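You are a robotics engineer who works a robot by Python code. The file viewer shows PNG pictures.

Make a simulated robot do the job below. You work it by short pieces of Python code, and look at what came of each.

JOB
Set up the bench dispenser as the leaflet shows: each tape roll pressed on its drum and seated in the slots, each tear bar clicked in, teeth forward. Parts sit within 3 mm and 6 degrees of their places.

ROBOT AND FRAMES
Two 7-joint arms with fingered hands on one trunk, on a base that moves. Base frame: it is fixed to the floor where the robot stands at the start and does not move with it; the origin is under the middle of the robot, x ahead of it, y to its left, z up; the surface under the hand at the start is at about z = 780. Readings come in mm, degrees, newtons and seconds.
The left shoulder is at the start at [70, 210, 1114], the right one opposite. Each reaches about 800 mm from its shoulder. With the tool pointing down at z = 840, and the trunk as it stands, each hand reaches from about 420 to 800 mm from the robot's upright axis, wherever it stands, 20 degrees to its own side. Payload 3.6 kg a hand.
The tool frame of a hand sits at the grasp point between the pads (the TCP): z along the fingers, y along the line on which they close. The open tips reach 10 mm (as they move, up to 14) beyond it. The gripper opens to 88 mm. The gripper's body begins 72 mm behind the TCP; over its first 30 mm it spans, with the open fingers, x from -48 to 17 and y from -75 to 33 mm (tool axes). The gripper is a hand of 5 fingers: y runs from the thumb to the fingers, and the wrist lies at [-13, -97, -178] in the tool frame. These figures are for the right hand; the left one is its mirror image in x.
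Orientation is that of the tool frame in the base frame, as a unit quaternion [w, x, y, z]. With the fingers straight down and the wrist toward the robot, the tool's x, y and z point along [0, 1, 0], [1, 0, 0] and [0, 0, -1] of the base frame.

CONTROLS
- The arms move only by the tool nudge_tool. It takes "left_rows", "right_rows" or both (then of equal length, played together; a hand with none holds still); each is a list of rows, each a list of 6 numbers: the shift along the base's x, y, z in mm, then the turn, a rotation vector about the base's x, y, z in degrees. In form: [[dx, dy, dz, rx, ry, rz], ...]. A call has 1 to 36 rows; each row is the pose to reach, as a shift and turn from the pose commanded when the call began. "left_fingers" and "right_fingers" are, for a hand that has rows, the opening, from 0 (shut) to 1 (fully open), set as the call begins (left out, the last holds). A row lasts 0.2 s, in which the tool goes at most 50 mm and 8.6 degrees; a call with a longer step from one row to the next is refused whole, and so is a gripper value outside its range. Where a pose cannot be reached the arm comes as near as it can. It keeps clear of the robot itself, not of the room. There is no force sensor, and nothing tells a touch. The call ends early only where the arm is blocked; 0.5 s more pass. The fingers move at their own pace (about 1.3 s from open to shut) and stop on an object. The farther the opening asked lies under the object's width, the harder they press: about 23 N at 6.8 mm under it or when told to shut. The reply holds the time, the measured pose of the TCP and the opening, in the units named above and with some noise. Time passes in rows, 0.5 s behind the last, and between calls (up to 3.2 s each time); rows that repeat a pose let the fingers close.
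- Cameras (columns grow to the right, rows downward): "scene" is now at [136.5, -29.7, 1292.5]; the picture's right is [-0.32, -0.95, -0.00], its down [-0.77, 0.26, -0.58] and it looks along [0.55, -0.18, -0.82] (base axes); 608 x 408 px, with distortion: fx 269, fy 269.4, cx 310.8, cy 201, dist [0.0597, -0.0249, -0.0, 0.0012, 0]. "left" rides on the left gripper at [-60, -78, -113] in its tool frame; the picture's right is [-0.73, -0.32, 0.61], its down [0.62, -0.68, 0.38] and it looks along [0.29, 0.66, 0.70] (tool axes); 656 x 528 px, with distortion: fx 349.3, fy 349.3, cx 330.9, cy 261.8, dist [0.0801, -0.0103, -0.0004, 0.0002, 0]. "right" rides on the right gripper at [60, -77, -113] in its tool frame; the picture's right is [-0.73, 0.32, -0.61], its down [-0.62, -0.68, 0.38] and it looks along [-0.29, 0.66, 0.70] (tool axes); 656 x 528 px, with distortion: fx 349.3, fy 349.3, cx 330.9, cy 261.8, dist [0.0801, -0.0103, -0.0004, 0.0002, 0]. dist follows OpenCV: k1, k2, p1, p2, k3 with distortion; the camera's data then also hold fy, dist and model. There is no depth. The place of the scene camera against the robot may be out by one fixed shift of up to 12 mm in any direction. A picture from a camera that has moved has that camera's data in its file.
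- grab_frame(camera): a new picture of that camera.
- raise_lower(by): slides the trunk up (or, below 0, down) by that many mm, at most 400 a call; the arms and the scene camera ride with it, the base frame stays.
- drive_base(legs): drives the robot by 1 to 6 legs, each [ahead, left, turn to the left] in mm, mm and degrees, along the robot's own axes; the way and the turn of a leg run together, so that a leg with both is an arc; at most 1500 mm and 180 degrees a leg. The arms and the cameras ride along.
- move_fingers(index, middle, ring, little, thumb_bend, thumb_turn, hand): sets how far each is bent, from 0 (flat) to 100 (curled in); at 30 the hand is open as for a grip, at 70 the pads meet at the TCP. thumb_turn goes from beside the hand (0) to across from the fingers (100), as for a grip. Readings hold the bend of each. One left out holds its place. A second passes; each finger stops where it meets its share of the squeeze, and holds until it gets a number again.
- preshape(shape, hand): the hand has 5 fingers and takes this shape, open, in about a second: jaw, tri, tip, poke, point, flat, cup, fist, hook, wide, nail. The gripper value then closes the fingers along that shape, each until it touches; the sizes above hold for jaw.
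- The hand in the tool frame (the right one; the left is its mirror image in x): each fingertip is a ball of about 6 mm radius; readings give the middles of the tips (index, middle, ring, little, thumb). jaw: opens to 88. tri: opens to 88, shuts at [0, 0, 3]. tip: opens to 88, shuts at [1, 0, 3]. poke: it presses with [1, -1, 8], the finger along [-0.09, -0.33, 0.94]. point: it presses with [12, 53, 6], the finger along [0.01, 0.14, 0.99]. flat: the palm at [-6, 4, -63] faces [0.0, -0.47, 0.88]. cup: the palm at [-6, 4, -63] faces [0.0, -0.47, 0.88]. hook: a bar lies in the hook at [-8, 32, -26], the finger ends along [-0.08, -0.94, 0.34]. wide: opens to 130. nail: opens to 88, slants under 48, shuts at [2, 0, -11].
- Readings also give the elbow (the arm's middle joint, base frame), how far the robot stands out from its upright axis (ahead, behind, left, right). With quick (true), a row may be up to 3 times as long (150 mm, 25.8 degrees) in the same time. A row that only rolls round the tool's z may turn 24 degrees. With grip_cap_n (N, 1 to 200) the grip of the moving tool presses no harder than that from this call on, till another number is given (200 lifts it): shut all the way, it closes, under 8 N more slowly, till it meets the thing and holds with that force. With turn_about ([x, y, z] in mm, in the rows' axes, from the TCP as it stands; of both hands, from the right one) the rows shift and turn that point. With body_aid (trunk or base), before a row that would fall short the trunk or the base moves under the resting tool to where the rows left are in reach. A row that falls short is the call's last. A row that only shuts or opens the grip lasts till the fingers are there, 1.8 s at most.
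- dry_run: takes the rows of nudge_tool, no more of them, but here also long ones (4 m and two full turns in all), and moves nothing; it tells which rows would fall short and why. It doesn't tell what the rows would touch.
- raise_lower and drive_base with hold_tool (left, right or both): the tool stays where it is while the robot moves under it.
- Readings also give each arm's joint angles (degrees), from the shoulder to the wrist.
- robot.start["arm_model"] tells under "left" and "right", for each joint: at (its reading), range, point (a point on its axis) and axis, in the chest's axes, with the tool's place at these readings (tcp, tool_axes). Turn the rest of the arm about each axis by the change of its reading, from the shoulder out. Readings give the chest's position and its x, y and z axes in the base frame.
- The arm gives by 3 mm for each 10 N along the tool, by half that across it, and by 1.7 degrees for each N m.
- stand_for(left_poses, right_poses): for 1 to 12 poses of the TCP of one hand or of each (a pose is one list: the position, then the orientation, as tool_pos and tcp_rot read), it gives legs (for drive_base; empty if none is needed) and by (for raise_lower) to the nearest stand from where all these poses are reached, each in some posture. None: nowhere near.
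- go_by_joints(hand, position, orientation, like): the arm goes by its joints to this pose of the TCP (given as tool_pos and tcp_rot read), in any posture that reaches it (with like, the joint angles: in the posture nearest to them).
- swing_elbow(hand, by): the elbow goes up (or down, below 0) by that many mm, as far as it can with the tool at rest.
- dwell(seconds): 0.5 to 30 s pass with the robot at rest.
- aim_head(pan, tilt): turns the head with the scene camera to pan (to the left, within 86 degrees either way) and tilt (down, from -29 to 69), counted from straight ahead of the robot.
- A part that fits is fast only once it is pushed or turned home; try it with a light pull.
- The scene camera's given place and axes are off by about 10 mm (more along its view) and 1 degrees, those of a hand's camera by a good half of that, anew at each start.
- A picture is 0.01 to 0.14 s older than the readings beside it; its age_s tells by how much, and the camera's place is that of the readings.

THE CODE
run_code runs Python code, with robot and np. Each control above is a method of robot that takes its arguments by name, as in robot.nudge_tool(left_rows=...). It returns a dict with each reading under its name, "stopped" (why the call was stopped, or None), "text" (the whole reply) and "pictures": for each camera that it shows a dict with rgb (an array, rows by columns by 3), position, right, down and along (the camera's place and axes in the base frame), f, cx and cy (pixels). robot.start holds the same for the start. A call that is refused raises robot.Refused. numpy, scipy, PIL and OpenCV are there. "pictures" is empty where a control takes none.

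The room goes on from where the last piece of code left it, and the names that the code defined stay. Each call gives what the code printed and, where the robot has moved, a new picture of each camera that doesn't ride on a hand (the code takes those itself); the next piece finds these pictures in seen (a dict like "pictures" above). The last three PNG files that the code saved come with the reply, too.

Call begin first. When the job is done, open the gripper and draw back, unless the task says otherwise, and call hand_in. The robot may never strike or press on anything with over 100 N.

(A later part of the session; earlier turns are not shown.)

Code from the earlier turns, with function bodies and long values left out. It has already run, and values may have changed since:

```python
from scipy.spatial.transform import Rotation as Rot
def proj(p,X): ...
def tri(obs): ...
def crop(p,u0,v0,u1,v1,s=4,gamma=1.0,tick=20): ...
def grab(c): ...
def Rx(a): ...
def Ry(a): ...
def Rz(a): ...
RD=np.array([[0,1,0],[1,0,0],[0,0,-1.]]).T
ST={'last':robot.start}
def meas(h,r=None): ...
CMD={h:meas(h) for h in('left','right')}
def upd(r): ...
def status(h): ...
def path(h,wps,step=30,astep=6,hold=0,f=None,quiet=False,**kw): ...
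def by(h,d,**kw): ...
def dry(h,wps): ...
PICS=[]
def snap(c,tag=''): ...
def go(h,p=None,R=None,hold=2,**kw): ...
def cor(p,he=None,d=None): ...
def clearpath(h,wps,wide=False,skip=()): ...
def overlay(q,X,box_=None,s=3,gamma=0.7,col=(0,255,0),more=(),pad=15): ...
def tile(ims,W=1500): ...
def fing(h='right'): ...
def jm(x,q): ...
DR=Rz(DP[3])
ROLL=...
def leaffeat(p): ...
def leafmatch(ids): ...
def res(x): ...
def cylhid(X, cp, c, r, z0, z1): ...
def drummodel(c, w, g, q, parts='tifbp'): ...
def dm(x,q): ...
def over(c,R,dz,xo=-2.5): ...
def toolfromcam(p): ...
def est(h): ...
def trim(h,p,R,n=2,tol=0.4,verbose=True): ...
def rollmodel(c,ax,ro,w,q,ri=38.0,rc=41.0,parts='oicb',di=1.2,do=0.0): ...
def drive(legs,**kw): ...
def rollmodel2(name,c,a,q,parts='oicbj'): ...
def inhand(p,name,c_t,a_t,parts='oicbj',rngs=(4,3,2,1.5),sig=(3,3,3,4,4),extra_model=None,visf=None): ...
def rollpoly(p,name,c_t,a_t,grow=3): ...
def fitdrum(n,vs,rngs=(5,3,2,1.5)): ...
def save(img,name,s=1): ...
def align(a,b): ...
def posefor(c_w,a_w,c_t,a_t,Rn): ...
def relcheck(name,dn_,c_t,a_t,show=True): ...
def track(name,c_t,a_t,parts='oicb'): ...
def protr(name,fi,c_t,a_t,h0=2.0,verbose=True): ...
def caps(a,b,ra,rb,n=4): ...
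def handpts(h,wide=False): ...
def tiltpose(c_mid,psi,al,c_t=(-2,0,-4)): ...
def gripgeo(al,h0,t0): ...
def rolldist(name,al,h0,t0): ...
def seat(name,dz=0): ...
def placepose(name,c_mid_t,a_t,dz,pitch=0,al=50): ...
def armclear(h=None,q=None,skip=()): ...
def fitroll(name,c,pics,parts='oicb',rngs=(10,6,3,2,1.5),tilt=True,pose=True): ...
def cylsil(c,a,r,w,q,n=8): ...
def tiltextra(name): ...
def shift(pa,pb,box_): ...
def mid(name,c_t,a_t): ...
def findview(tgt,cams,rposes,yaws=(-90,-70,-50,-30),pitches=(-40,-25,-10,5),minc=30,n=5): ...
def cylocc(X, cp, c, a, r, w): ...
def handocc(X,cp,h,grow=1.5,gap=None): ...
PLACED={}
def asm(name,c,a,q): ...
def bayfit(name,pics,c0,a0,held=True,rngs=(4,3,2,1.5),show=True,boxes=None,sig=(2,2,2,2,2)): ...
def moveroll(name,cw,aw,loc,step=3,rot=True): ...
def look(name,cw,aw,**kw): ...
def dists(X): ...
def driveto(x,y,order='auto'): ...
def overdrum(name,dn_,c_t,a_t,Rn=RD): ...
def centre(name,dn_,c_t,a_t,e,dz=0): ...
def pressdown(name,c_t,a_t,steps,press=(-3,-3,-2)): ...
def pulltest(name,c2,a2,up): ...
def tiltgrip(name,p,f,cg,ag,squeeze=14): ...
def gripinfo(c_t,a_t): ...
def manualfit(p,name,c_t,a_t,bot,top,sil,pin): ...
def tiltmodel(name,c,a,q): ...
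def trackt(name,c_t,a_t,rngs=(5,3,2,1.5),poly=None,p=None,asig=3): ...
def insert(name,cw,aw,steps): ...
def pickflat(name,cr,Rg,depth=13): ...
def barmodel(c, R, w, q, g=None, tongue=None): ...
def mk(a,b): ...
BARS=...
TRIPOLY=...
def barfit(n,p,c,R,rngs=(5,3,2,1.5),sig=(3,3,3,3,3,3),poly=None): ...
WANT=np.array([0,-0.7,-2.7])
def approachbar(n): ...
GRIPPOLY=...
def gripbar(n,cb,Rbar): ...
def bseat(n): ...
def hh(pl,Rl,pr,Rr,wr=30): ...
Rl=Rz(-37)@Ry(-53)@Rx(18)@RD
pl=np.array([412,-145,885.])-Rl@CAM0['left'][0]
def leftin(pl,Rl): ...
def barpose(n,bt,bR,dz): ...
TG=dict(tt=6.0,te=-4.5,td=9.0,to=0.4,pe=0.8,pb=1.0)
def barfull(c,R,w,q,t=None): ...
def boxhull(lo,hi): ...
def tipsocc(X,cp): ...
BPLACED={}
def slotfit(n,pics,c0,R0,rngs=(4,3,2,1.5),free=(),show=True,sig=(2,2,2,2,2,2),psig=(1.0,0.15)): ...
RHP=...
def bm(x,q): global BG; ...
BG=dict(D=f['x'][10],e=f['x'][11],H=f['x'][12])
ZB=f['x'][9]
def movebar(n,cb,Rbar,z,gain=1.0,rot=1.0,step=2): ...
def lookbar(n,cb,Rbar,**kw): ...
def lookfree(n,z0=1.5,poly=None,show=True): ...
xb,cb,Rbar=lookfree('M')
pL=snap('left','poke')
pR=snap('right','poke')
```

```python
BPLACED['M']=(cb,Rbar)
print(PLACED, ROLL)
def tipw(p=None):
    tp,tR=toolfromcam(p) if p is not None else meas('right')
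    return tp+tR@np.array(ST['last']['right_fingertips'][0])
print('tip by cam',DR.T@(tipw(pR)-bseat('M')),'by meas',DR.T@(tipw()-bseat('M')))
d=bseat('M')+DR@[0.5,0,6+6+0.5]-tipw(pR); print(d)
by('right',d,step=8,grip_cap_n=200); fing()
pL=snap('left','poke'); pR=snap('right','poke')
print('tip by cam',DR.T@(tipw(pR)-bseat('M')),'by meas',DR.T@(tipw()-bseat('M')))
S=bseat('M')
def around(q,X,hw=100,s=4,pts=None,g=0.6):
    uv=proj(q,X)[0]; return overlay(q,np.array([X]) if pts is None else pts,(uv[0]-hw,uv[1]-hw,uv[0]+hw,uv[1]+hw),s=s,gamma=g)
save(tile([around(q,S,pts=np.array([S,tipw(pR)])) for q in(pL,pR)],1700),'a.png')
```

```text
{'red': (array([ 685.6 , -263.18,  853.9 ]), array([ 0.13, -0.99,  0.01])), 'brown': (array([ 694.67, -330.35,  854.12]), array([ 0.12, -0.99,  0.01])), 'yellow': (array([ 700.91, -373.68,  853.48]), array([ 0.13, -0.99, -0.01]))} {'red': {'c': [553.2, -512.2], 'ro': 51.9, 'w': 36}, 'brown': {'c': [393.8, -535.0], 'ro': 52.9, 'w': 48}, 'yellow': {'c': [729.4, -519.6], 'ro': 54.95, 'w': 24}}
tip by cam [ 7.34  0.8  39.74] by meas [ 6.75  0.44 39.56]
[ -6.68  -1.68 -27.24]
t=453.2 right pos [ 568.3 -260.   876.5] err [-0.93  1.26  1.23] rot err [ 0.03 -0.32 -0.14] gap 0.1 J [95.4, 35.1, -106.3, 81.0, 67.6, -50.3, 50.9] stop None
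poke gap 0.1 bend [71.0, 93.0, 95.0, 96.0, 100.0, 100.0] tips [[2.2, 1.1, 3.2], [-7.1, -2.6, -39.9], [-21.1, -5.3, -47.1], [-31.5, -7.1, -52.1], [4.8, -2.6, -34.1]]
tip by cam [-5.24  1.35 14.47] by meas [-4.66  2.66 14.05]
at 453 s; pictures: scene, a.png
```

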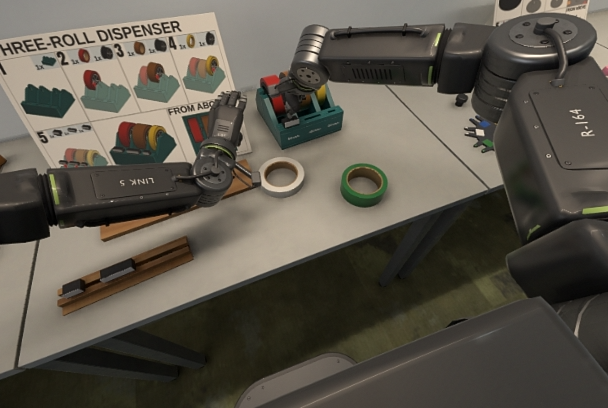

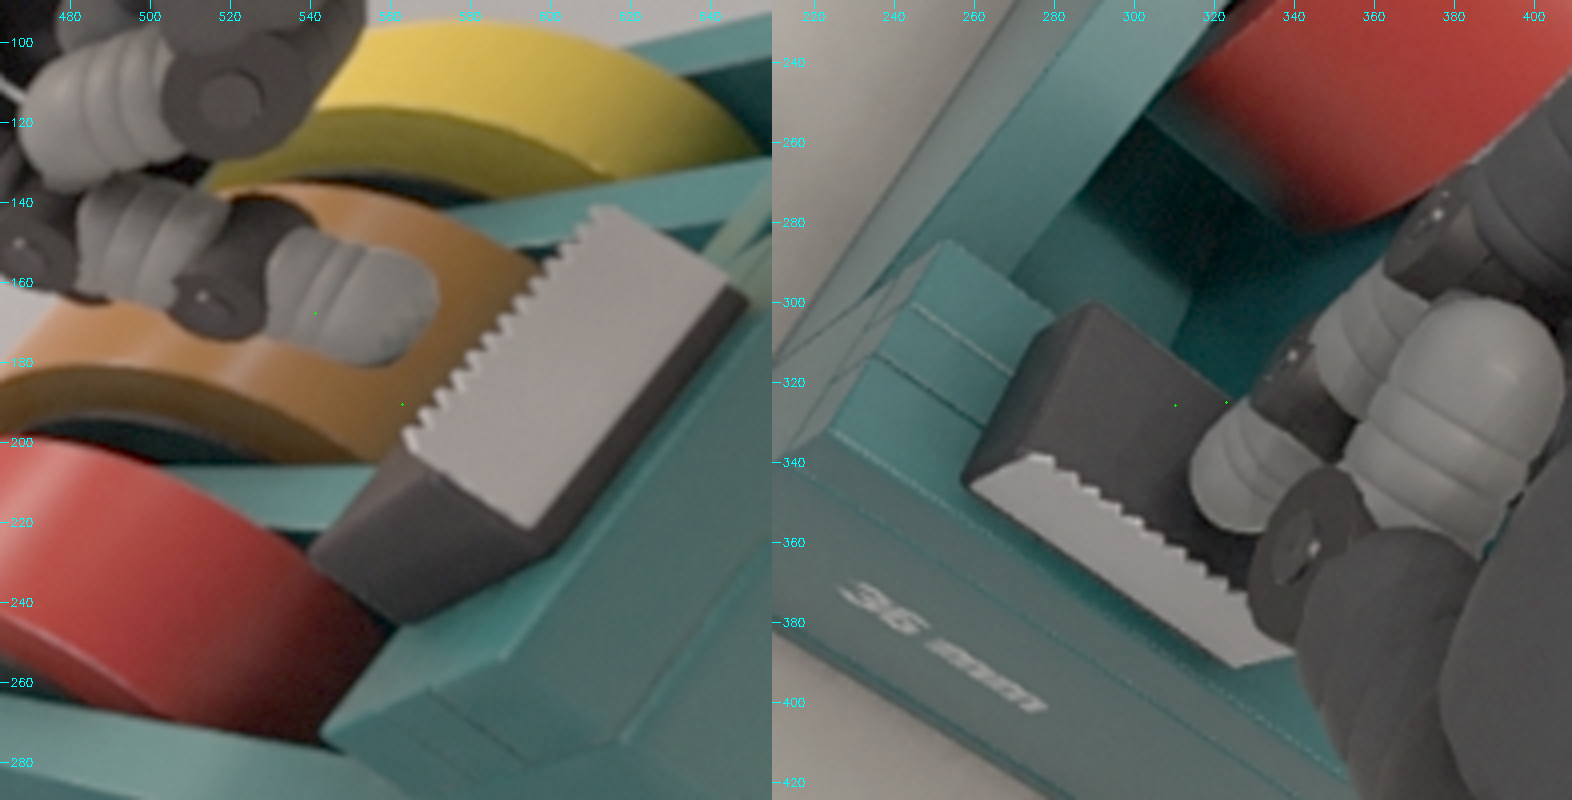

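```python
pL=snap('left','poke'); pR=snap('right','poke'); fing()
save(tile([around(q,S,hw=60,s=7,pts=np.array([S,tipw(pR)])) for q in(pL,pR)],1800),'a.png')
try:
    X=tri([(pL,(558,166)),(pR,(326,345))]); print(X)
except Exception as e: print(e)
```

```text
poke gap 0.1 bend [71.0, 93.0, 95.0, 96.0, 100.0, 100.0] tips [[2.2, 1.1, 3.2], [-7.1, -2.6, -39.9], [-21.1, -5.3, -47.1], [-31.5, -7.1, -52.1], [4.8, -2.6, -34.1]]
(array([ 567.1 , -265.49,  868.79]), [5.356603201255159, 4.601964509273371])
at 453 s; pictures: a.png
```

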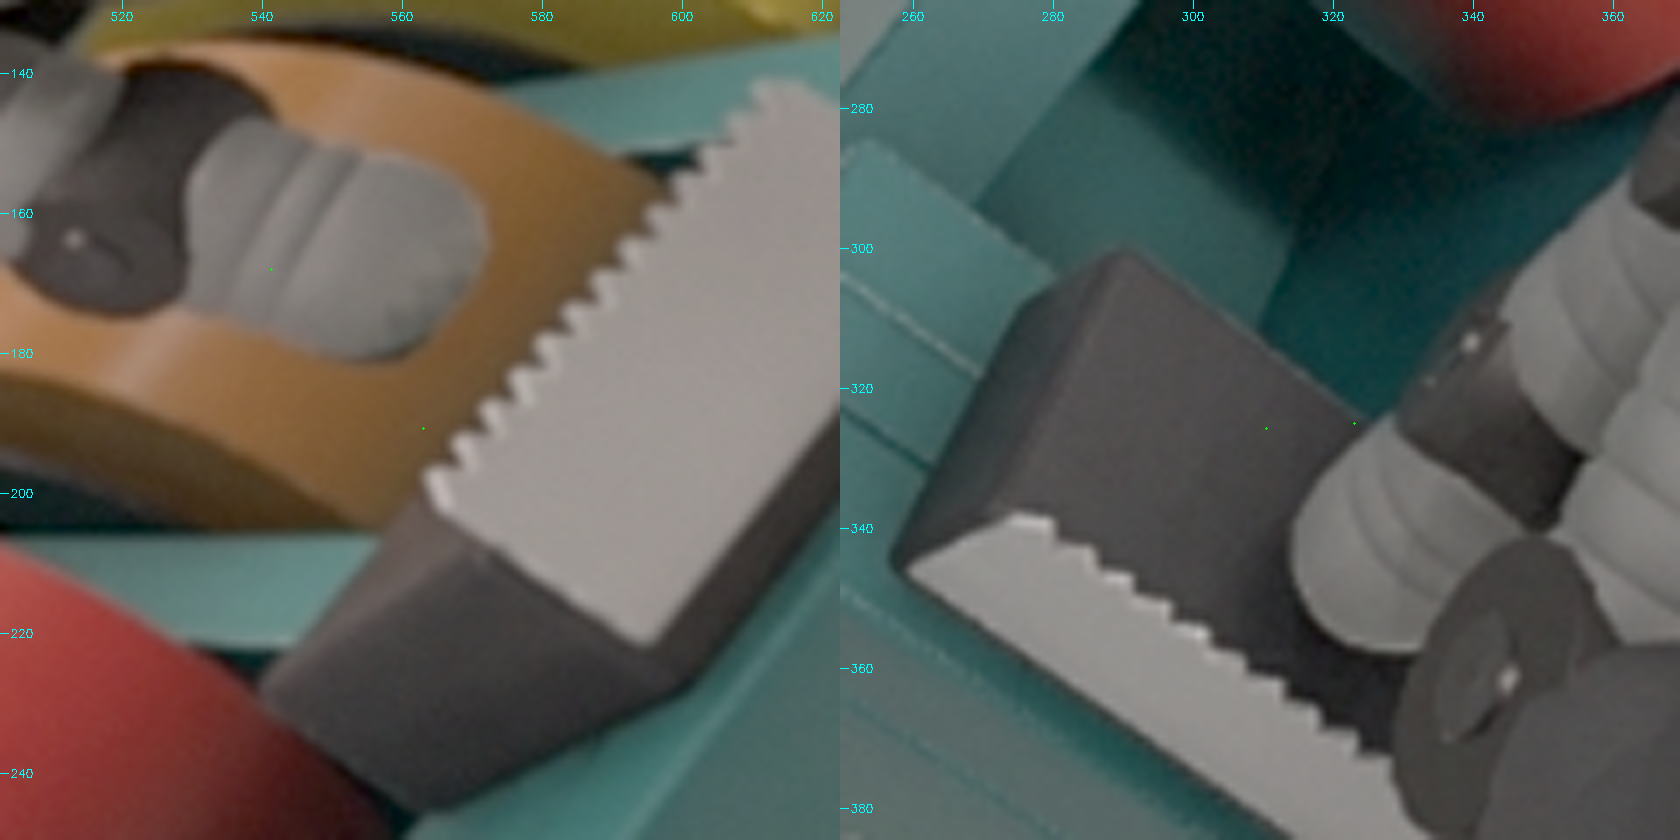

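```python
qL,qR=cor(pL),cor(pR)
X=tri([(qL,(558,166)),(qR,(326,345))]); print(X, DR.T@(X[0]-S), DR.T@(tipw(pR)-S))
def around(p,X,hw=100,s=4,pts=None,g=0.6):
    q=cor(p); uv=proj(q,X)[0]; return overlay(q,np.array([X]) if pts is None else pts,(uv[0]-hw,uv[1]-hw,uv[0]+hw,uv[1]+hw),s=s,gamma=g)
save(tile([around(q,S,hw=60,s=7,pts=np.array([S,tipw(pR)])) for q in(pL,pR)],1800),'a.png')
```

```text
(array([ 566.58, -258.76,  874.25]), [0.9504838998182932, 0.8523544970650455]) [-7.35  1.93 15.  ] [-5.24  1.35 14.47]
at 453 s; pictures: a.png
```

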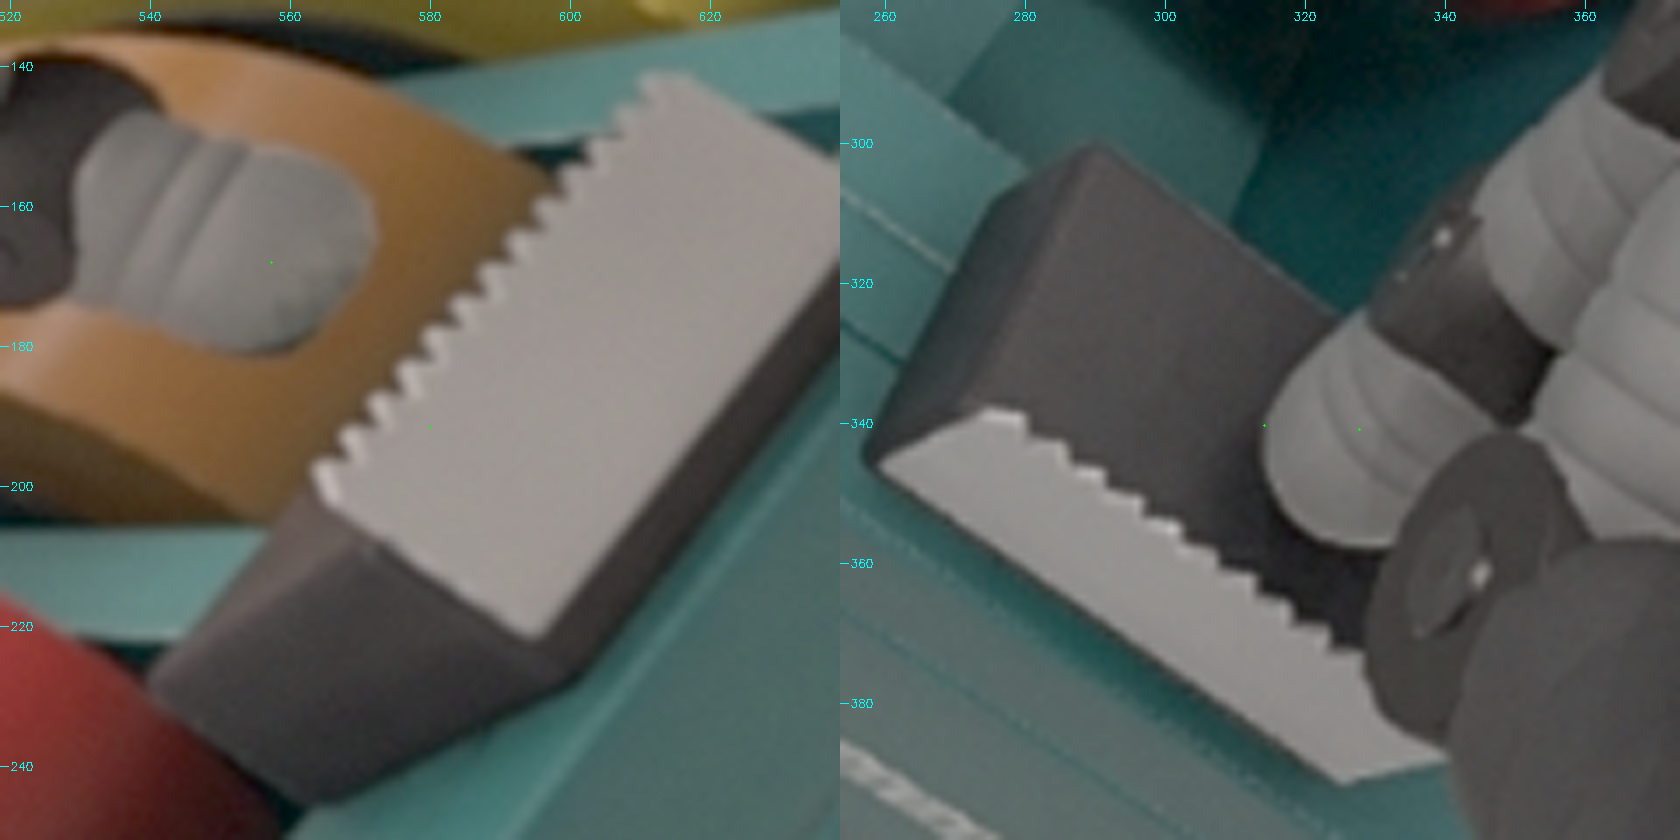

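```python
by('right',DR@[7,-1.5,-3],step=4); print(DR.T@(tipw()-S))
def pressstep(dz,step=1.5):
    by('right',[0,0,-dz],step=step,hold=2,quiet=True); p,R=meas('right')
    print('cmd z %.1f meas z %.1f give'%(CMD['right'][0][2],p[2]),DR.T@(p-CMD['right'][0]),'tip',DR.T@(tipw()-S),ST['last']['right_fingertips'][0],ST['last']['right_bend'][0])
for dz in(4,3,3): pressstep(dz)
pL=snap('left','poke'); pR=snap('right','poke')
save(tile([around(q,S,hw=70,s=6,pts=np.array([S,tipw(pR)])) for q in(pL,pR)],1800),'b.png')
```

```text
t=454.1 right pos [ 576.2 -262.9  872.9] err [-0.17 -1.06  0.63] rot err [ 0.11 -0.24 -0.14] gap 0.1 J [94.6, 34.1, -106.0, 78.3, 68.4, -49.5, 49.1] stop None
[ 2.8  -1.23 10.45]
cmd z 868.3 meas z 869.1 give [ 0.52 -0.13  0.83] tip [ 3.63 -0.33  6.65] [2.2, 1.1, 3.2] 71.0
cmd z 865.3 meas z 867.6 give [0.24 0.82 2.33] tip [2.67 0.53 4.65] [2.1, 0.4, 3.7] 71.0
cmd z 862.3 meas z 867.6 give [0.04 0.84 5.33] tip [2.42 0.55 4.64] [2.1, 0.4, 3.7] 71.0
at 457 s; pictures: scene, b.png
```

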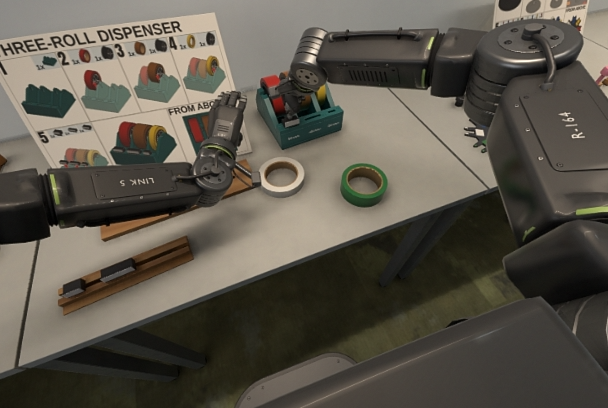

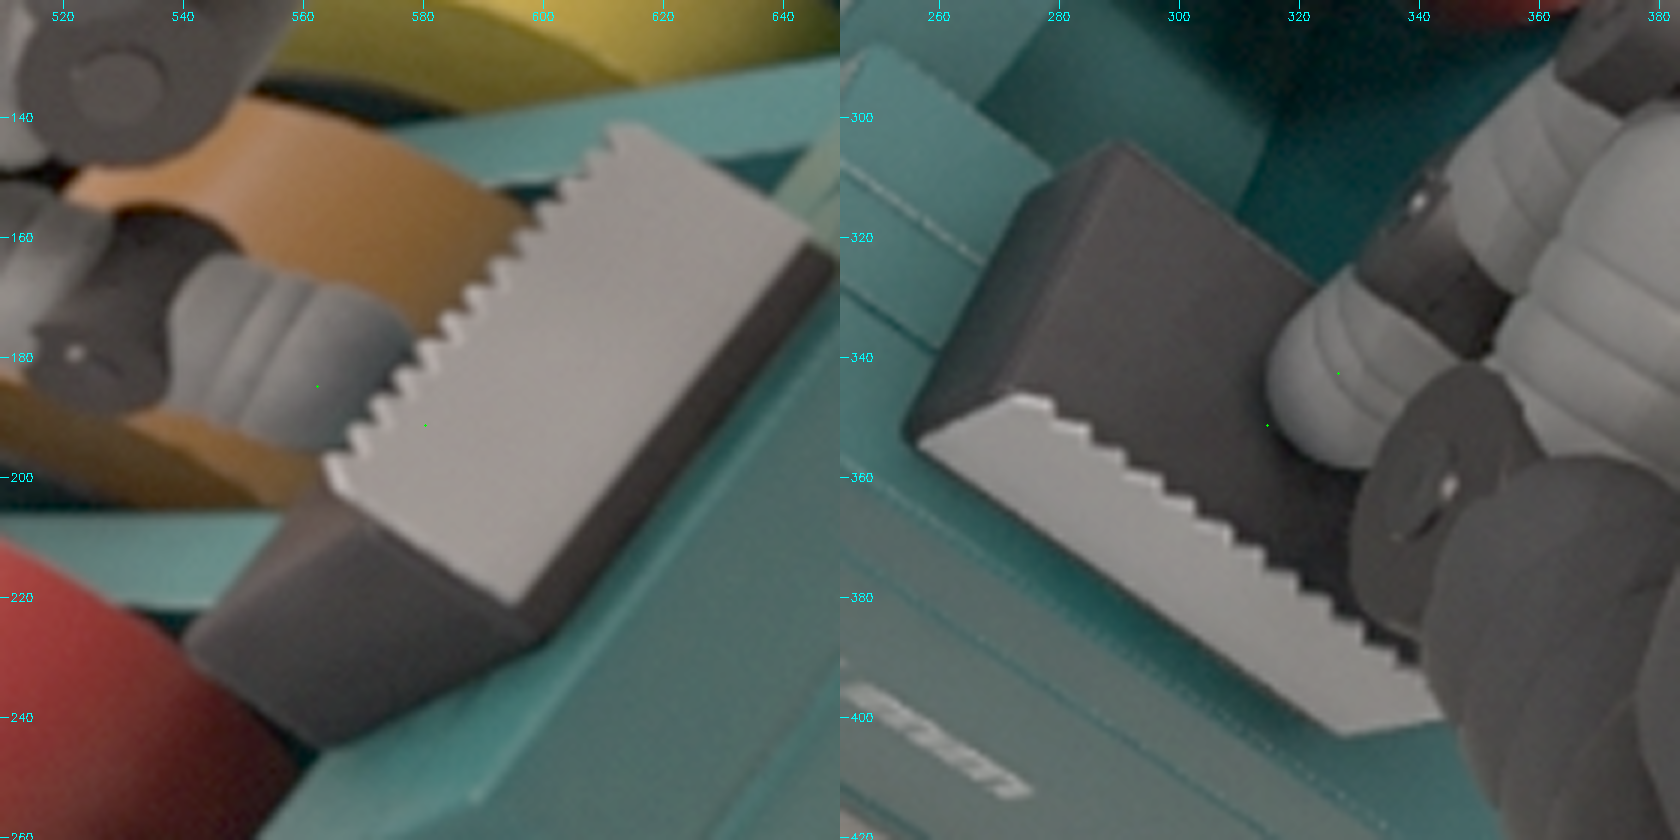

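```python
for dz in(2,2): pressstep(dz,1)
by('right',[0,0,45],step=6,quiet=True); fing()
x,cb,Rbar=lookfree('M',z0=0.3)
```

```text
cmd z 860.3 meas z 867.6 give [0.64 0.76 7.33] tip [3.03 0.48 4.65] [2.1, 0.4, 3.7] 71.0
cmd z 858.3 meas z 869.0 give [ 1.11 -0.21 10.73] tip [ 2.8  -0.39  7.64] [2.2, -0.3, 2.1] 71.0
poke gap 0.1 bend [71.0, 93.0, 95.0, 96.0, 100.0, 100.0] tips [[2.2, -0.3, 2.1], [-7.1, -2.6, -39.9], [-21.1, -5.3, -47.1], [-31.5, -7.1, -52.1], [4.8, -2.7, -35.7]]
M rel to seat (back,left,up | roll,pitch,yaw) [-0.52 -0.13  0.55 -0.14 -0.81 -0.12] sd [0.12 0.16 0.11 0.24 0.28 0.21] [147, 158]
at 461 s; pictures: scene, a.png
```

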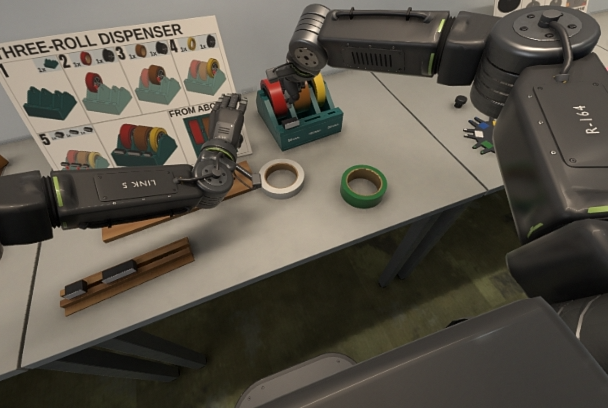

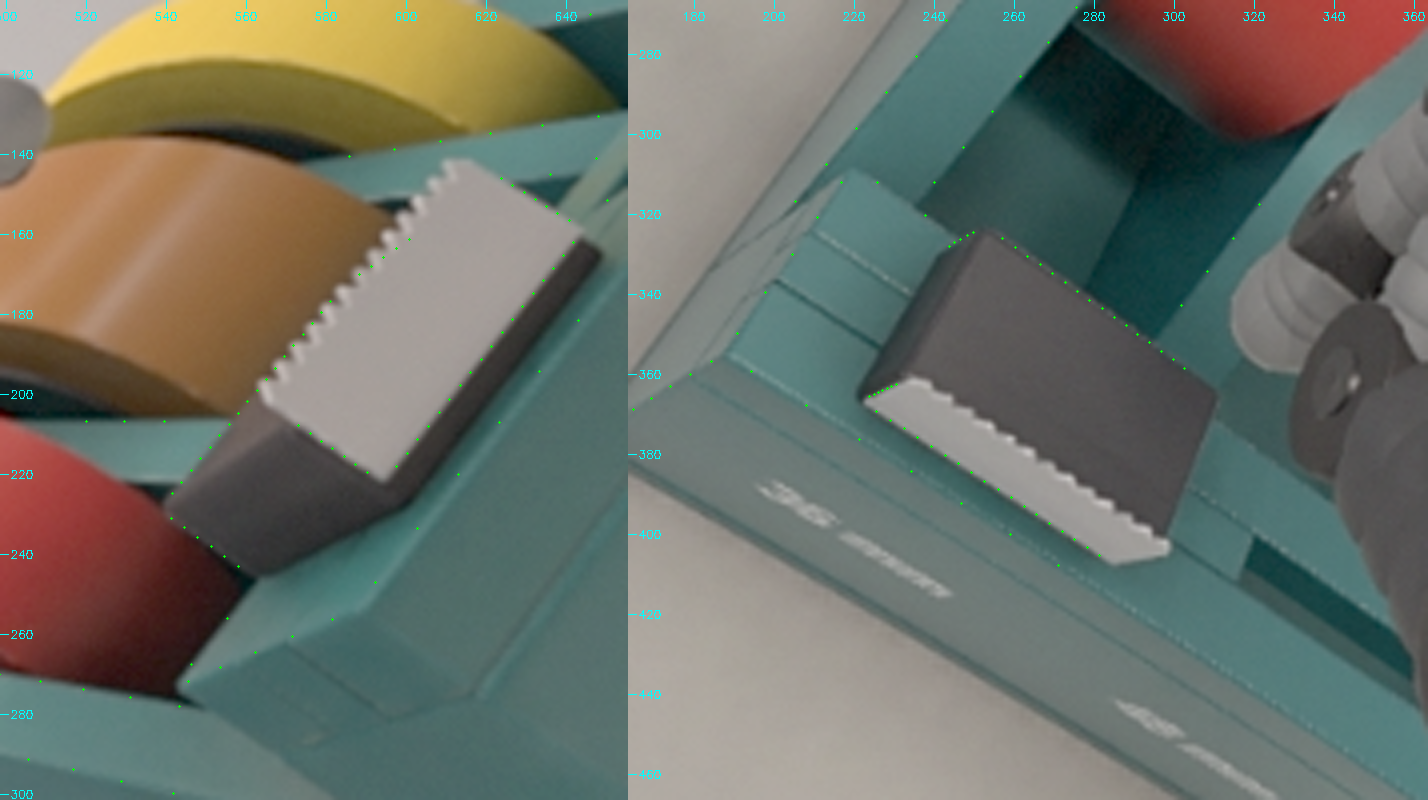

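```python
BPLACED['M']=(cb,Rbar)
by('right',[0,0,15],step=10,quiet=True)
upd(robot.preshape(shape='tri',hand='right')); fing()
go('right',f=0.45,hold=3,quiet=True); fing()
Rq=DR@RD
go('right',cb-Rq@WANT+[0,0,25],Rq,step=12,quiet=True)
p=snap('right','pull'); tp,tR=toolfromcam(p); d=cb-(tp+tR@WANT); print(d)
by('right',d+[0,0,1.5],step=6,quiet=True)
pL=snap('left','pull'); pR=snap('right','pull'); tp,tR=toolfromcam(pR); print(cb-(tp+tR@WANT)); fing()
save(tile([around(q,S,hw=90,s=4.5) for q in(pL,pR)],1800),'b.png')
```

```text
tri gap 82.5 bend [34.0, 35.0, 95.0, 96.0, 10.0, 100.0] tips [[5.7, 43.9, 3.5], [-8.4, 44.3, 4.0], [-21.1, -5.3, -47.1], [-31.5, -7.1, -52.1], [1.1, -47.7, 2.4]]
tri gap 40.2 bend [52.0, 52.0, 95.0, 96.0, 50.0, 100.0] tips [[7.3, 25.6, 3.7], [-7.6, 25.7, 3.5], [-21.1, -5.3, -47.1], [-31.5, -7.1, -52.1], [-0.3, -27.1, 2.2]]
[ -0.53   0.1  -24.86]
[ 2.64  0.07 -2.31]
tri gap 40.2 bend [52.0, 52.0, 95.0, 96.0, 50.0, 100.0] tips [[7.3, 25.6, 3.7], [-7.6, 25.7, 3.5], [-21.1, -5.3, -47.1], [-31.5, -7.1, -52.1], [-0.3, -27.1, 2.2]]
at 467 s; pictures: scene, b.png
```

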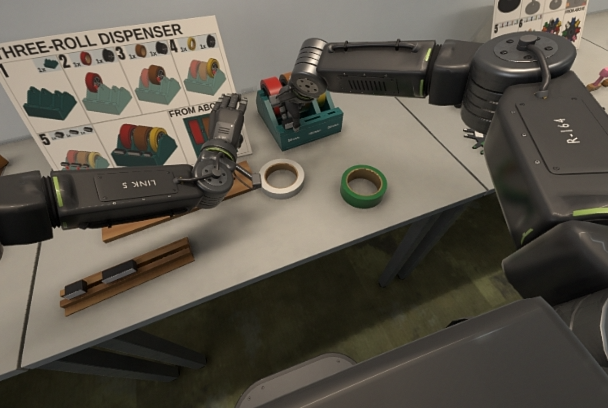

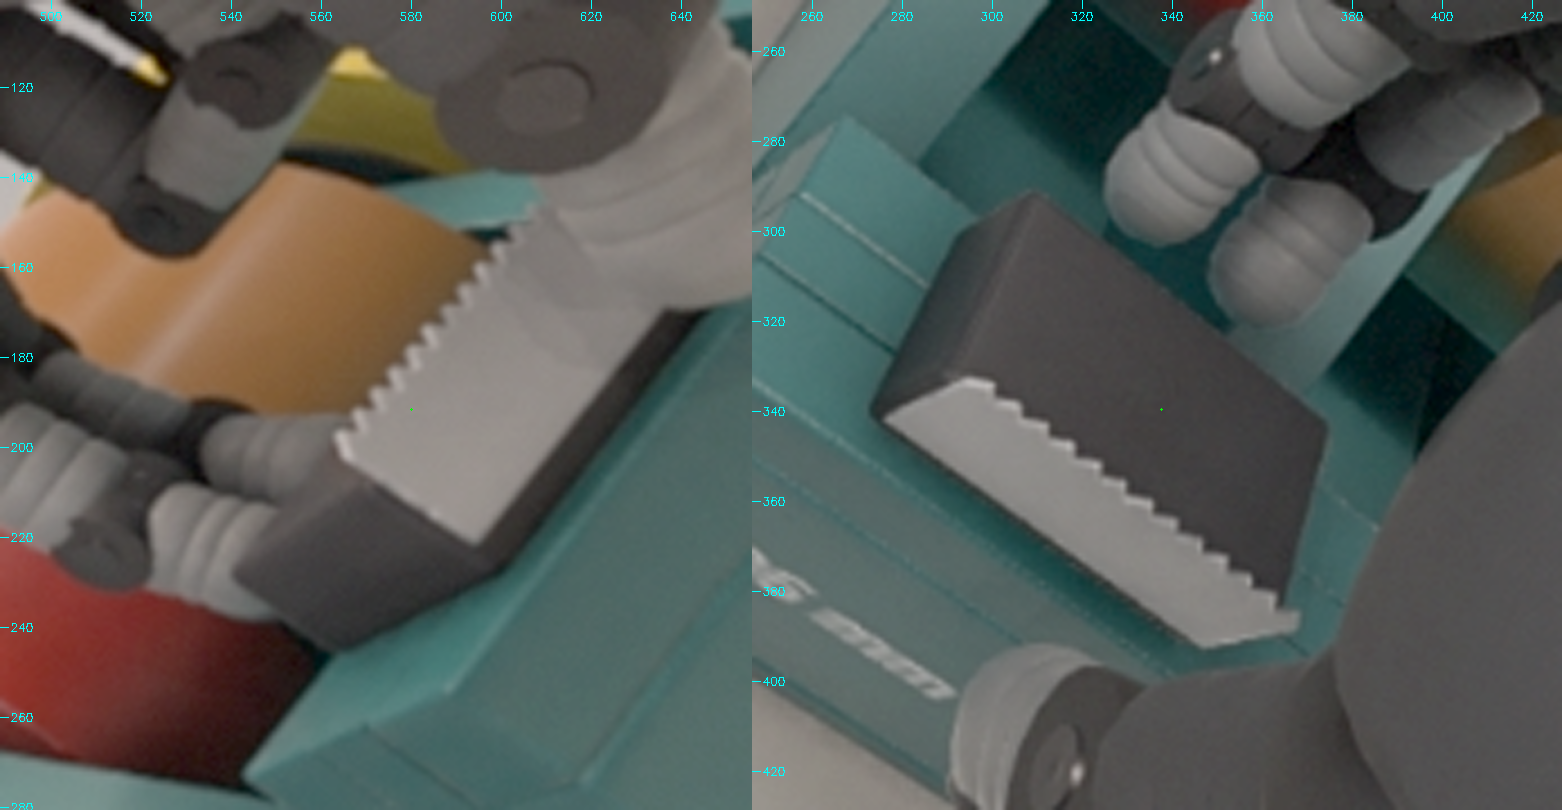

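```python
by('right',[2,0,-1.5],step=1,quiet=True)
go('right',f=0.0,hold=10,quiet=True,grip_cap_n=4); fing(); status('right')
x0,cb,Rbar=lookbar('M',cb,Rbar,show=False)
for dz in (2,2):
    by('right',[0,0,dz],step=1,quiet=True); p,R=meas('right'); print('give',p-CMD['right'][0]); fing()
    x,cb,Rbar=lookbar('M',cb,Rbar)
```

```text
tri gap 20.1 bend [61.0, 61.0, 100.0, 100.0, 60.0, 100.0] tips [[8.7, 15.1, 4.0], [-7.6, 16.7, 2.8], [-20.1, -4.7, -51.7], [-31.0, -5.8, -57.5], [-0.8, -16.8, 2.3]]
t=471.9 right pos [ 575.  -261.3  858.4] err [-0.79 -1.57  1.16] rot err [-0.33  0.14 -0.36] gap 20.1 J [91.9, 33.7, -105.2, 77.5, 66.5, -48.7, 49.1] stop None
M rel to seat (back,left,up | roll,pitch,yaw) [-0.59 -0.07  0.65 -0.62 -0.63 -0.11] sd [0.16 0.12 0.13 0.31 0.36 0.25] [126, 161]
give [-1.19 -2.27  0.86]
tri gap 19.5 bend [61.0, 62.0, 100.0, 100.0, 60.0, 100.0] tips [[8.7, 15.1, 4.0], [-7.9, 14.6, 2.9], [-20.1, -4.7, -51.7], [-31.0, -5.8, -57.5], [-0.8, -16.8, 2.3]]
M rel to seat (back,left,up | roll,pitch,yaw) [-0.48 -0.05  0.52 -0.14 -0.48 -0.01] sd [0.17 0.13 0.15 0.36 0.52 0.27] [133, 153]
give [-0.29 -1.97 -0.24]
tri gap 19.3 bend [61.0, 61.0, 100.0, 100.0, 60.0, 100.0] tips [[8.7, 15.1, 4.0], [-7.9, 14.6, 2.9], [-20.1, -4.7, -51.7], [-31.0, -5.8, -57.5], [-0.8, -16.8, 2.3]]
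M rel to seat (back,left,up | roll,pitch,yaw) [-0.42 -0.1   0.46 -0.11 -0.42  0.05] sd [0.18 0.13 0.13 0.27 0.5  0.28] [138, 154]
at 474 s; pictures: scene, a.png
```

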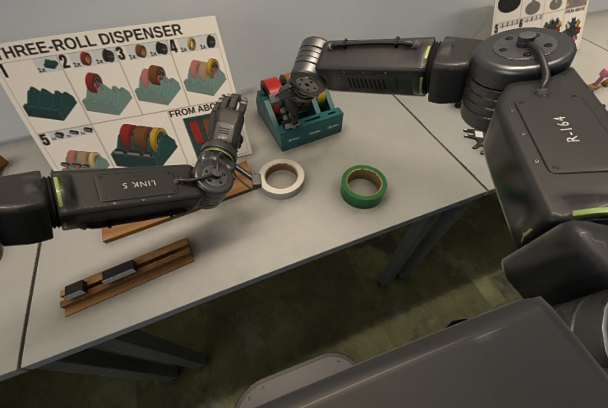

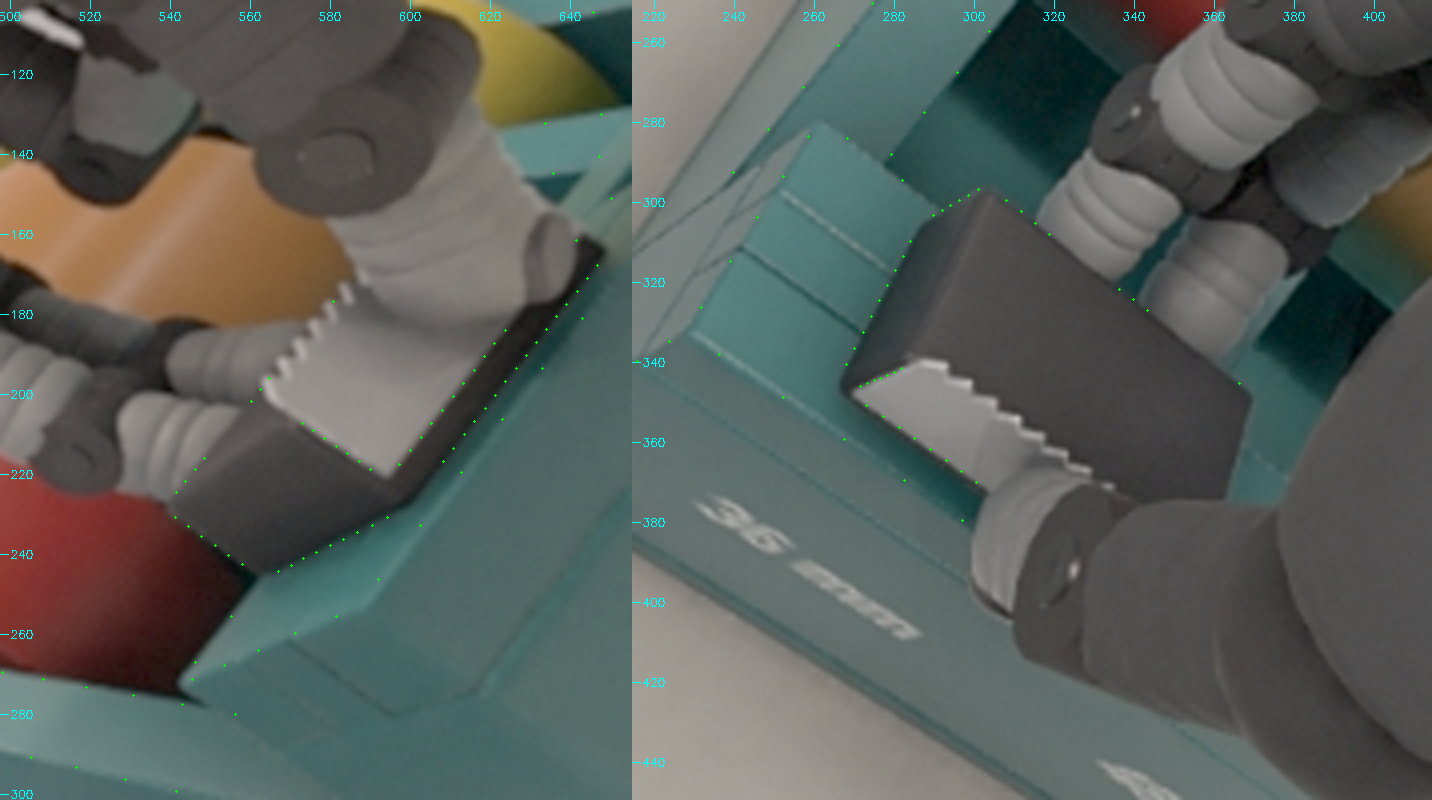

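```python
by('right',[0,0,2],step=1,quiet=True); p,R=meas('right'); print('give',p-CMD['right'][0],p); fing()
x,cb,Rbar=lookbar('M',cb,Rbar,show=False)
go('right',f=0.45,hold=4,quiet=True,grip_cap_n=9); fing()
by('right',[0,0,40],step=8,quiet=True)
x,cb,Rbar=lookfree('M',z0=0.3); BPLACED['M']=(cb,Rbar)
```

```text
give [-0.09 -1.17  0.06] [ 575.7 -260.9  863.3]
tri gap 18.9 bend [62.0, 62.0, 100.0, 100.0, 61.0, 100.0] tips [[7.8, 14.6, 3.1], [-7.9, 14.6, 2.9], [-20.1, -4.7, -51.7], [-31.0, -5.8, -57.5], [-0.8, -16.8, 2.3]]
M rel to seat (back,left,up | roll,pitch,yaw) [-0.53 -0.18  0.51 -0.24 -0.27 -0.26] sd [0.15 0.12 0.12 0.24 0.4  0.23] [133, 152]
tri gap 38.6 bend [51.0, 52.0, 95.0, 96.0, 52.0, 100.0] tips [[8.2, 25.3, 3.8], [-6.7, 25.3, 3.9], [-20.5, -5.7, -46.0], [-30.1, -6.9, -52.4], [0.7, -27.2, 2.4]]
M rel to seat (back,left,up | roll,pitch,yaw) [-0.58 -0.11  0.64 -0.3  -0.87 -0.18] sd [0.13 0.15 0.12 0.25 0.28 0.22] [148, 163]
at 479 s; pictures: scene, a.png
```

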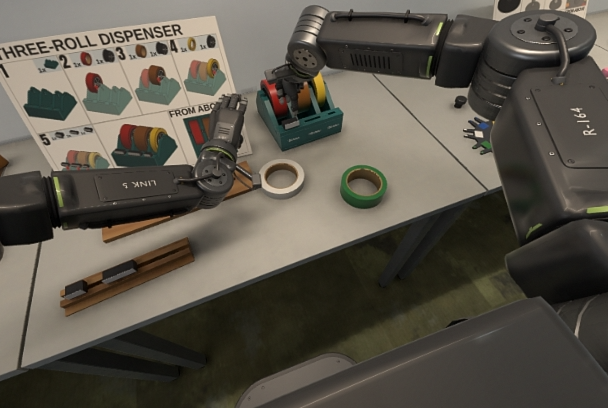

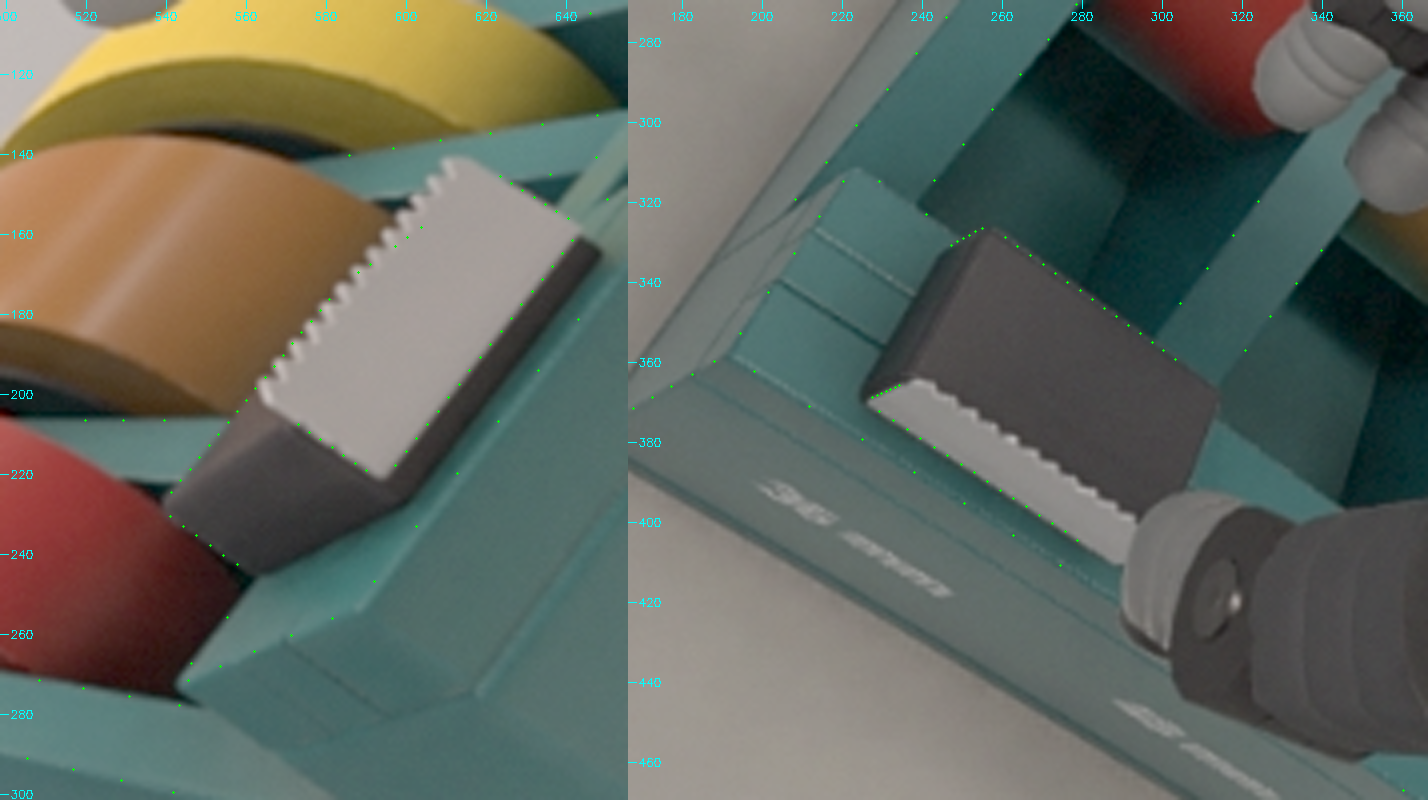

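```python
def leftout(pl,Rl):
    b=np.array(ST['last']['robot x, y, heading'])
    wl=[(pl+[-15,20,50],Rl),(pl+[-70,130,100],Rz(-20)@Ry(-25)@Rx(10)@RD),(np.array([b[0]+465,b[1]+235,1030.]),RD)]
    print(clearpath('left',wl)); r=dry('left',wl); assert 'every row' in r['text'], r['text']
    path('left',wl[:1],hold=0,step=20,quiet=True); path('left',wl[1:],hold=2,step=40,astep=8); print(armclear('left'))
by('right',[0,0,40],step=20)
leftout(pl,Rl)
print(CMD['right'])
```

```text
t=479.4 right pos [ 577.1 -259.6  944.9] err [1.31 0.13 1.66] rot err [-0.33  0.14 -0.36] gap 38.9 J [99.5, 34.2, -101.7, 78.1, 74.1, -56.6, 43.8] stop None
('leaf', (55.1, 14), 0)
every row is in reach
left fingertips at the last pose, as now bent (base frame): [[425.0, 132.0, 1028.0], [426.0, 146.0, 1027.0], [426.0, 160.0, 1030.0], [424.0, 173.0, 1046.0], [326.0, 137.0, 1029.0]]
t=483.6 left pos [ 377.5  141.7 1032. ] err [-0.5  3.5  2. ] rot err [-0.16 -0.   -0.  ] gap 88.0 J [132.9, 66.7, -117.4, 127.5, 77.9, -71.1, 62.4] stop None
('rack', 334)
(array([ 575.79, -259.73,  943.24]), array([[-0.13,  0.99,  0.  ],
       [ 0.99,  0.13, -0.  ],
       [ 0.  , -0.  , -1.  ]]))
at 484 s; pictures: scene
```

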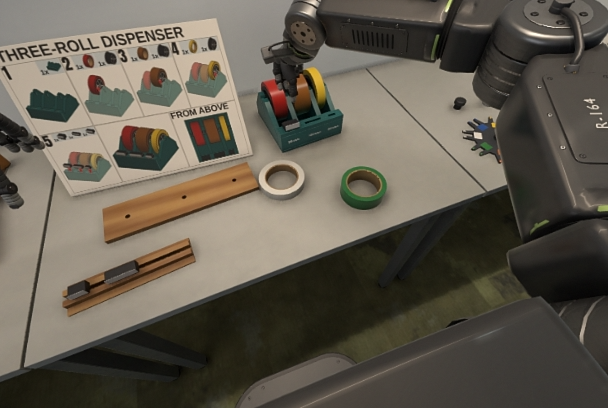

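```python
driveto(-235,385)
print(ST['last']['robot x, y, heading'],CMD['right'][0],BARS)
n='L'; c=np.r_[BARS[n][:2],ZB]; Rb=Rz(BARS[n][2])@RD
wps=[(c-Rb@WANT+[0,0,110],Rb),(c-Rb@WANT+[0,0,28],Rb),(c-Rb@WANT,Rb)]
r=dry('right',wps); print(r['text']); assert 'every row' in r['text']
path('right',wps[:1],hold=2,step=30)
```

```text
base [-87.  -96.8  -0.4] -> [-241.5  377.    -0.4] None
[-241.5, 377.0, -0.4] [424.31 211.52 944.48] {'L': array([327.79, 143.23,   8.54]), 'M': array([339.6 ,  64.24,   8.54]), 'S': array([317.49, 212.22,   8.28])}
every row is in reach
right fingertips at the last pose, as now bent (base frame): [[353.0, 155.0, 804.0], [354.0, 140.0, 804.0], [326.0, 122.0, 854.0], [326.0, 113.0, 860.0], [302.0, 139.0, 806.0]]
every row is in reach
right fingertips at the last pose, as now bent (base frame): [[353.0, 155.0, 804.0], [354.0, 140.0, 804.0], [326.0, 122.0, 854.0], [326.0, 113.0, 860.0], [302.0, 139.0, 806.0]]
t=489.3 right pos [328.4 143.2 918.1] err [-0.08 -0.13  0.48] rot err [-0.09  0.07 -0.35] gap 38.9 J [99.8, 56.4, -104.5, 105.4, 65.9, -55.6, 49.7] stop None
at 489 s; pictures: scene
```

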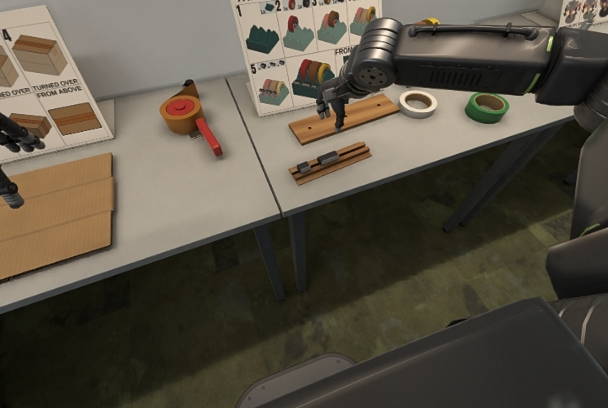

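```python
cb,Rbar=approachbar('L'); print(cb,Rot.from_matrix(Rbar).as_rotvec(degrees=True))
tp,tR=toolfromcam(PICS[-1]); print(cb-(tp+tR@WANT))
```

```text
L world [329.57 142.27 808.9 ] rot [ 0.01 -0.    6.8 ] in tool [-2.65  0.54 26.48] rel rot [-0.12  0.1   1.41] sd [0.49 0.2  0.85 0.1  0.1  0.42] 57
move [  1.56  -2.5  -29.18]
L world [331.87 142.34 805.31] rot [-0.   -0.01  8.17] in tool [-0.29  1.64  2.01] rel rot [-0.15  0.04  0.11] sd [0.46 0.17 0.7  0.1  0.1  0.32] 41
[331.87 142.34 805.31] [-0.   -0.01  8.17]
[ 2.35  0.04 -4.71]
at 493 s; pictures: scene, a.png
```

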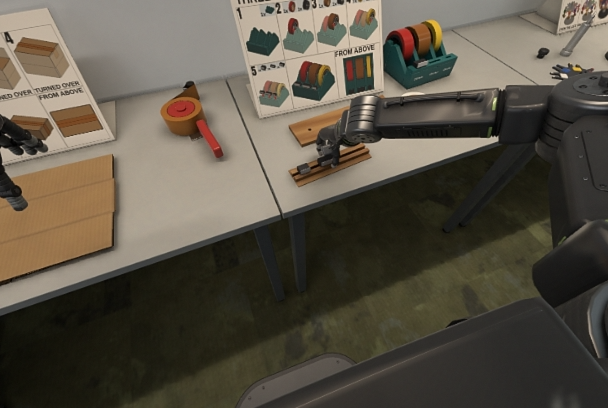

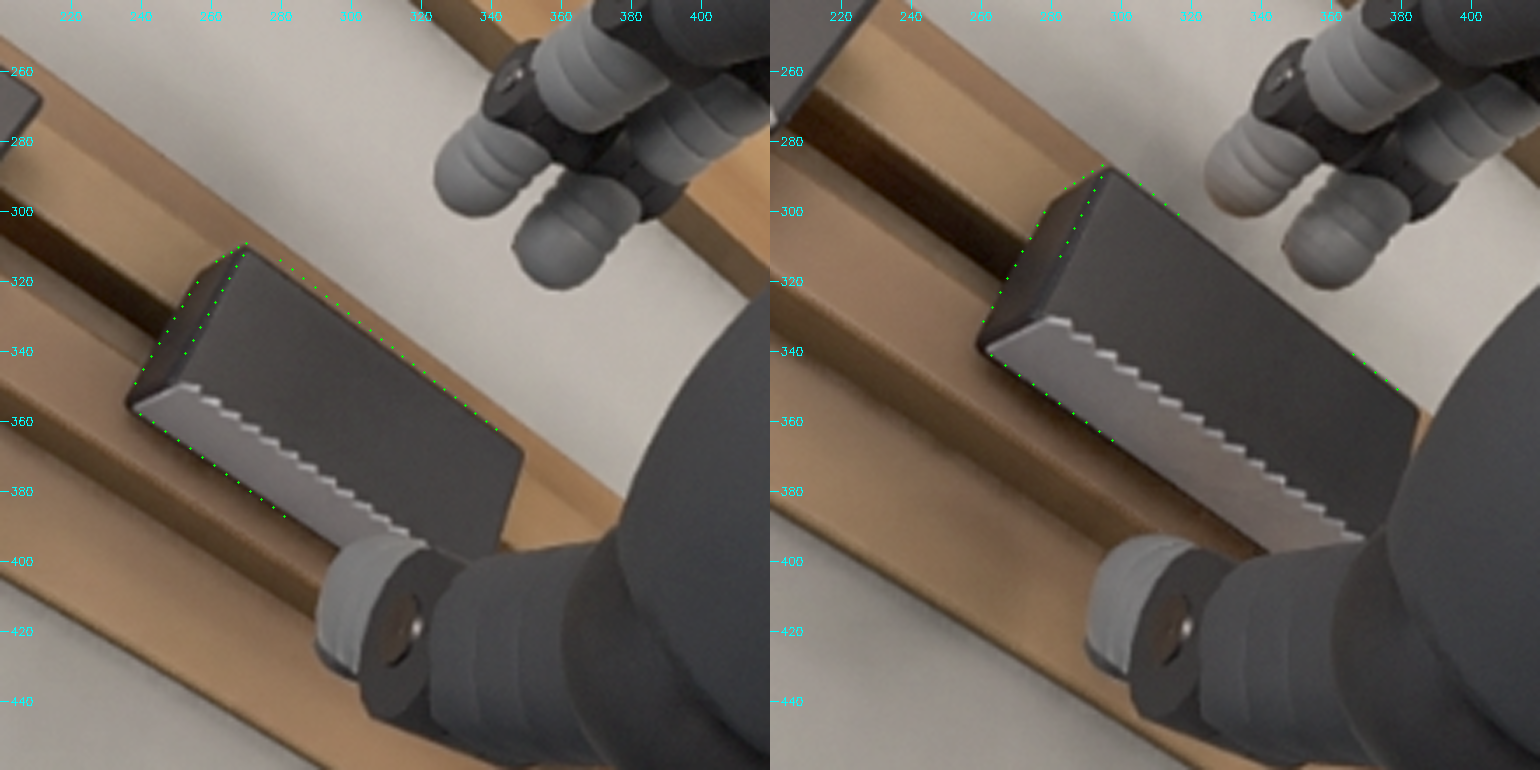

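```python
print(TRIPOLY,GRIPPOLY,RHP); status('right')
p1,p2=PICS[-2],PICS[-1]
for p in(p1,p2):
    c2,R2,f=barfit('L',p,np.r_[cb[:2]+[-3,0],ZB],Rbar,sig=(3,3,0.1,.1,.1,1),rngs=(5,3,2,1.5))
print(toolfromcam(p2)[0])
save(overlay(f['cams'][0],f['model'](f['x'],f['cams'][0])[0],(220,240,440,460),s=5),'a.png')
```

```text
[array([[314, 296],
       [335, 258],
       [372, 225],
       [455, 188],
       [520, 188],
       [656, 228],
       [656, 528],
       [545, 528],
       [525, 430],
       [420, 478],
       [335, 460],
       [282, 425],
       [282, 385],
       [305, 360],
       [378, 368],
       [400, 328],
       [350, 344],
       [335, 326]])] [array([[316, 305],
       [335, 268],
       [372, 228],
       [455, 188],
       [520, 188],
       [656, 228],
       [656, 528],
       [545, 528],
       [525, 430],
       [420, 460],
       [345, 440],
       [297, 405],
       [297, 378],
       [312, 364],
       [378, 368],
       [400, 328],
       [352, 342],
       [338, 328]])] [array([[345, 262],
       [372, 228],
       [455, 188],
       [520, 188],
       [656, 228],
       [656, 528],
       [545, 528],
       [525, 430],
       [420, 460],
       [345, 440],
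       [303, 410],
       [303, 385],
       [315, 368],
       [378, 370],
       [400, 328],
       [375, 300]])]
t=492.5 right pos [330.1 142.7 807.1] err [ 0.06  1.87 -0.35] rot err [-0.09  0.07 -0.35] gap 38.9 J [85.3, 53.4, -106.8, 99.7, 50.7, -44.9, 57.4] stop None
L world [328.28 142.78 810.31] rot [-0.   -0.01  8.29] in tool [-1.96 -0.67 25.07] rel rot [-0.11  0.11 -0.08] sd [0.08 0.09 0.1  0.1  0.1  0.26] 54
L world [328.74 142.96 810.31] rot [ 0.01 -0.    6.51] in tool [ 0.76 -1.38 -2.99] rel rot [-0.17  0.03  1.77] sd [0.12 0.1  0.1  0.1  0.1  0.28] 38
[330.21 142.4  807.32]
at 493 s; pictures: a.png
```

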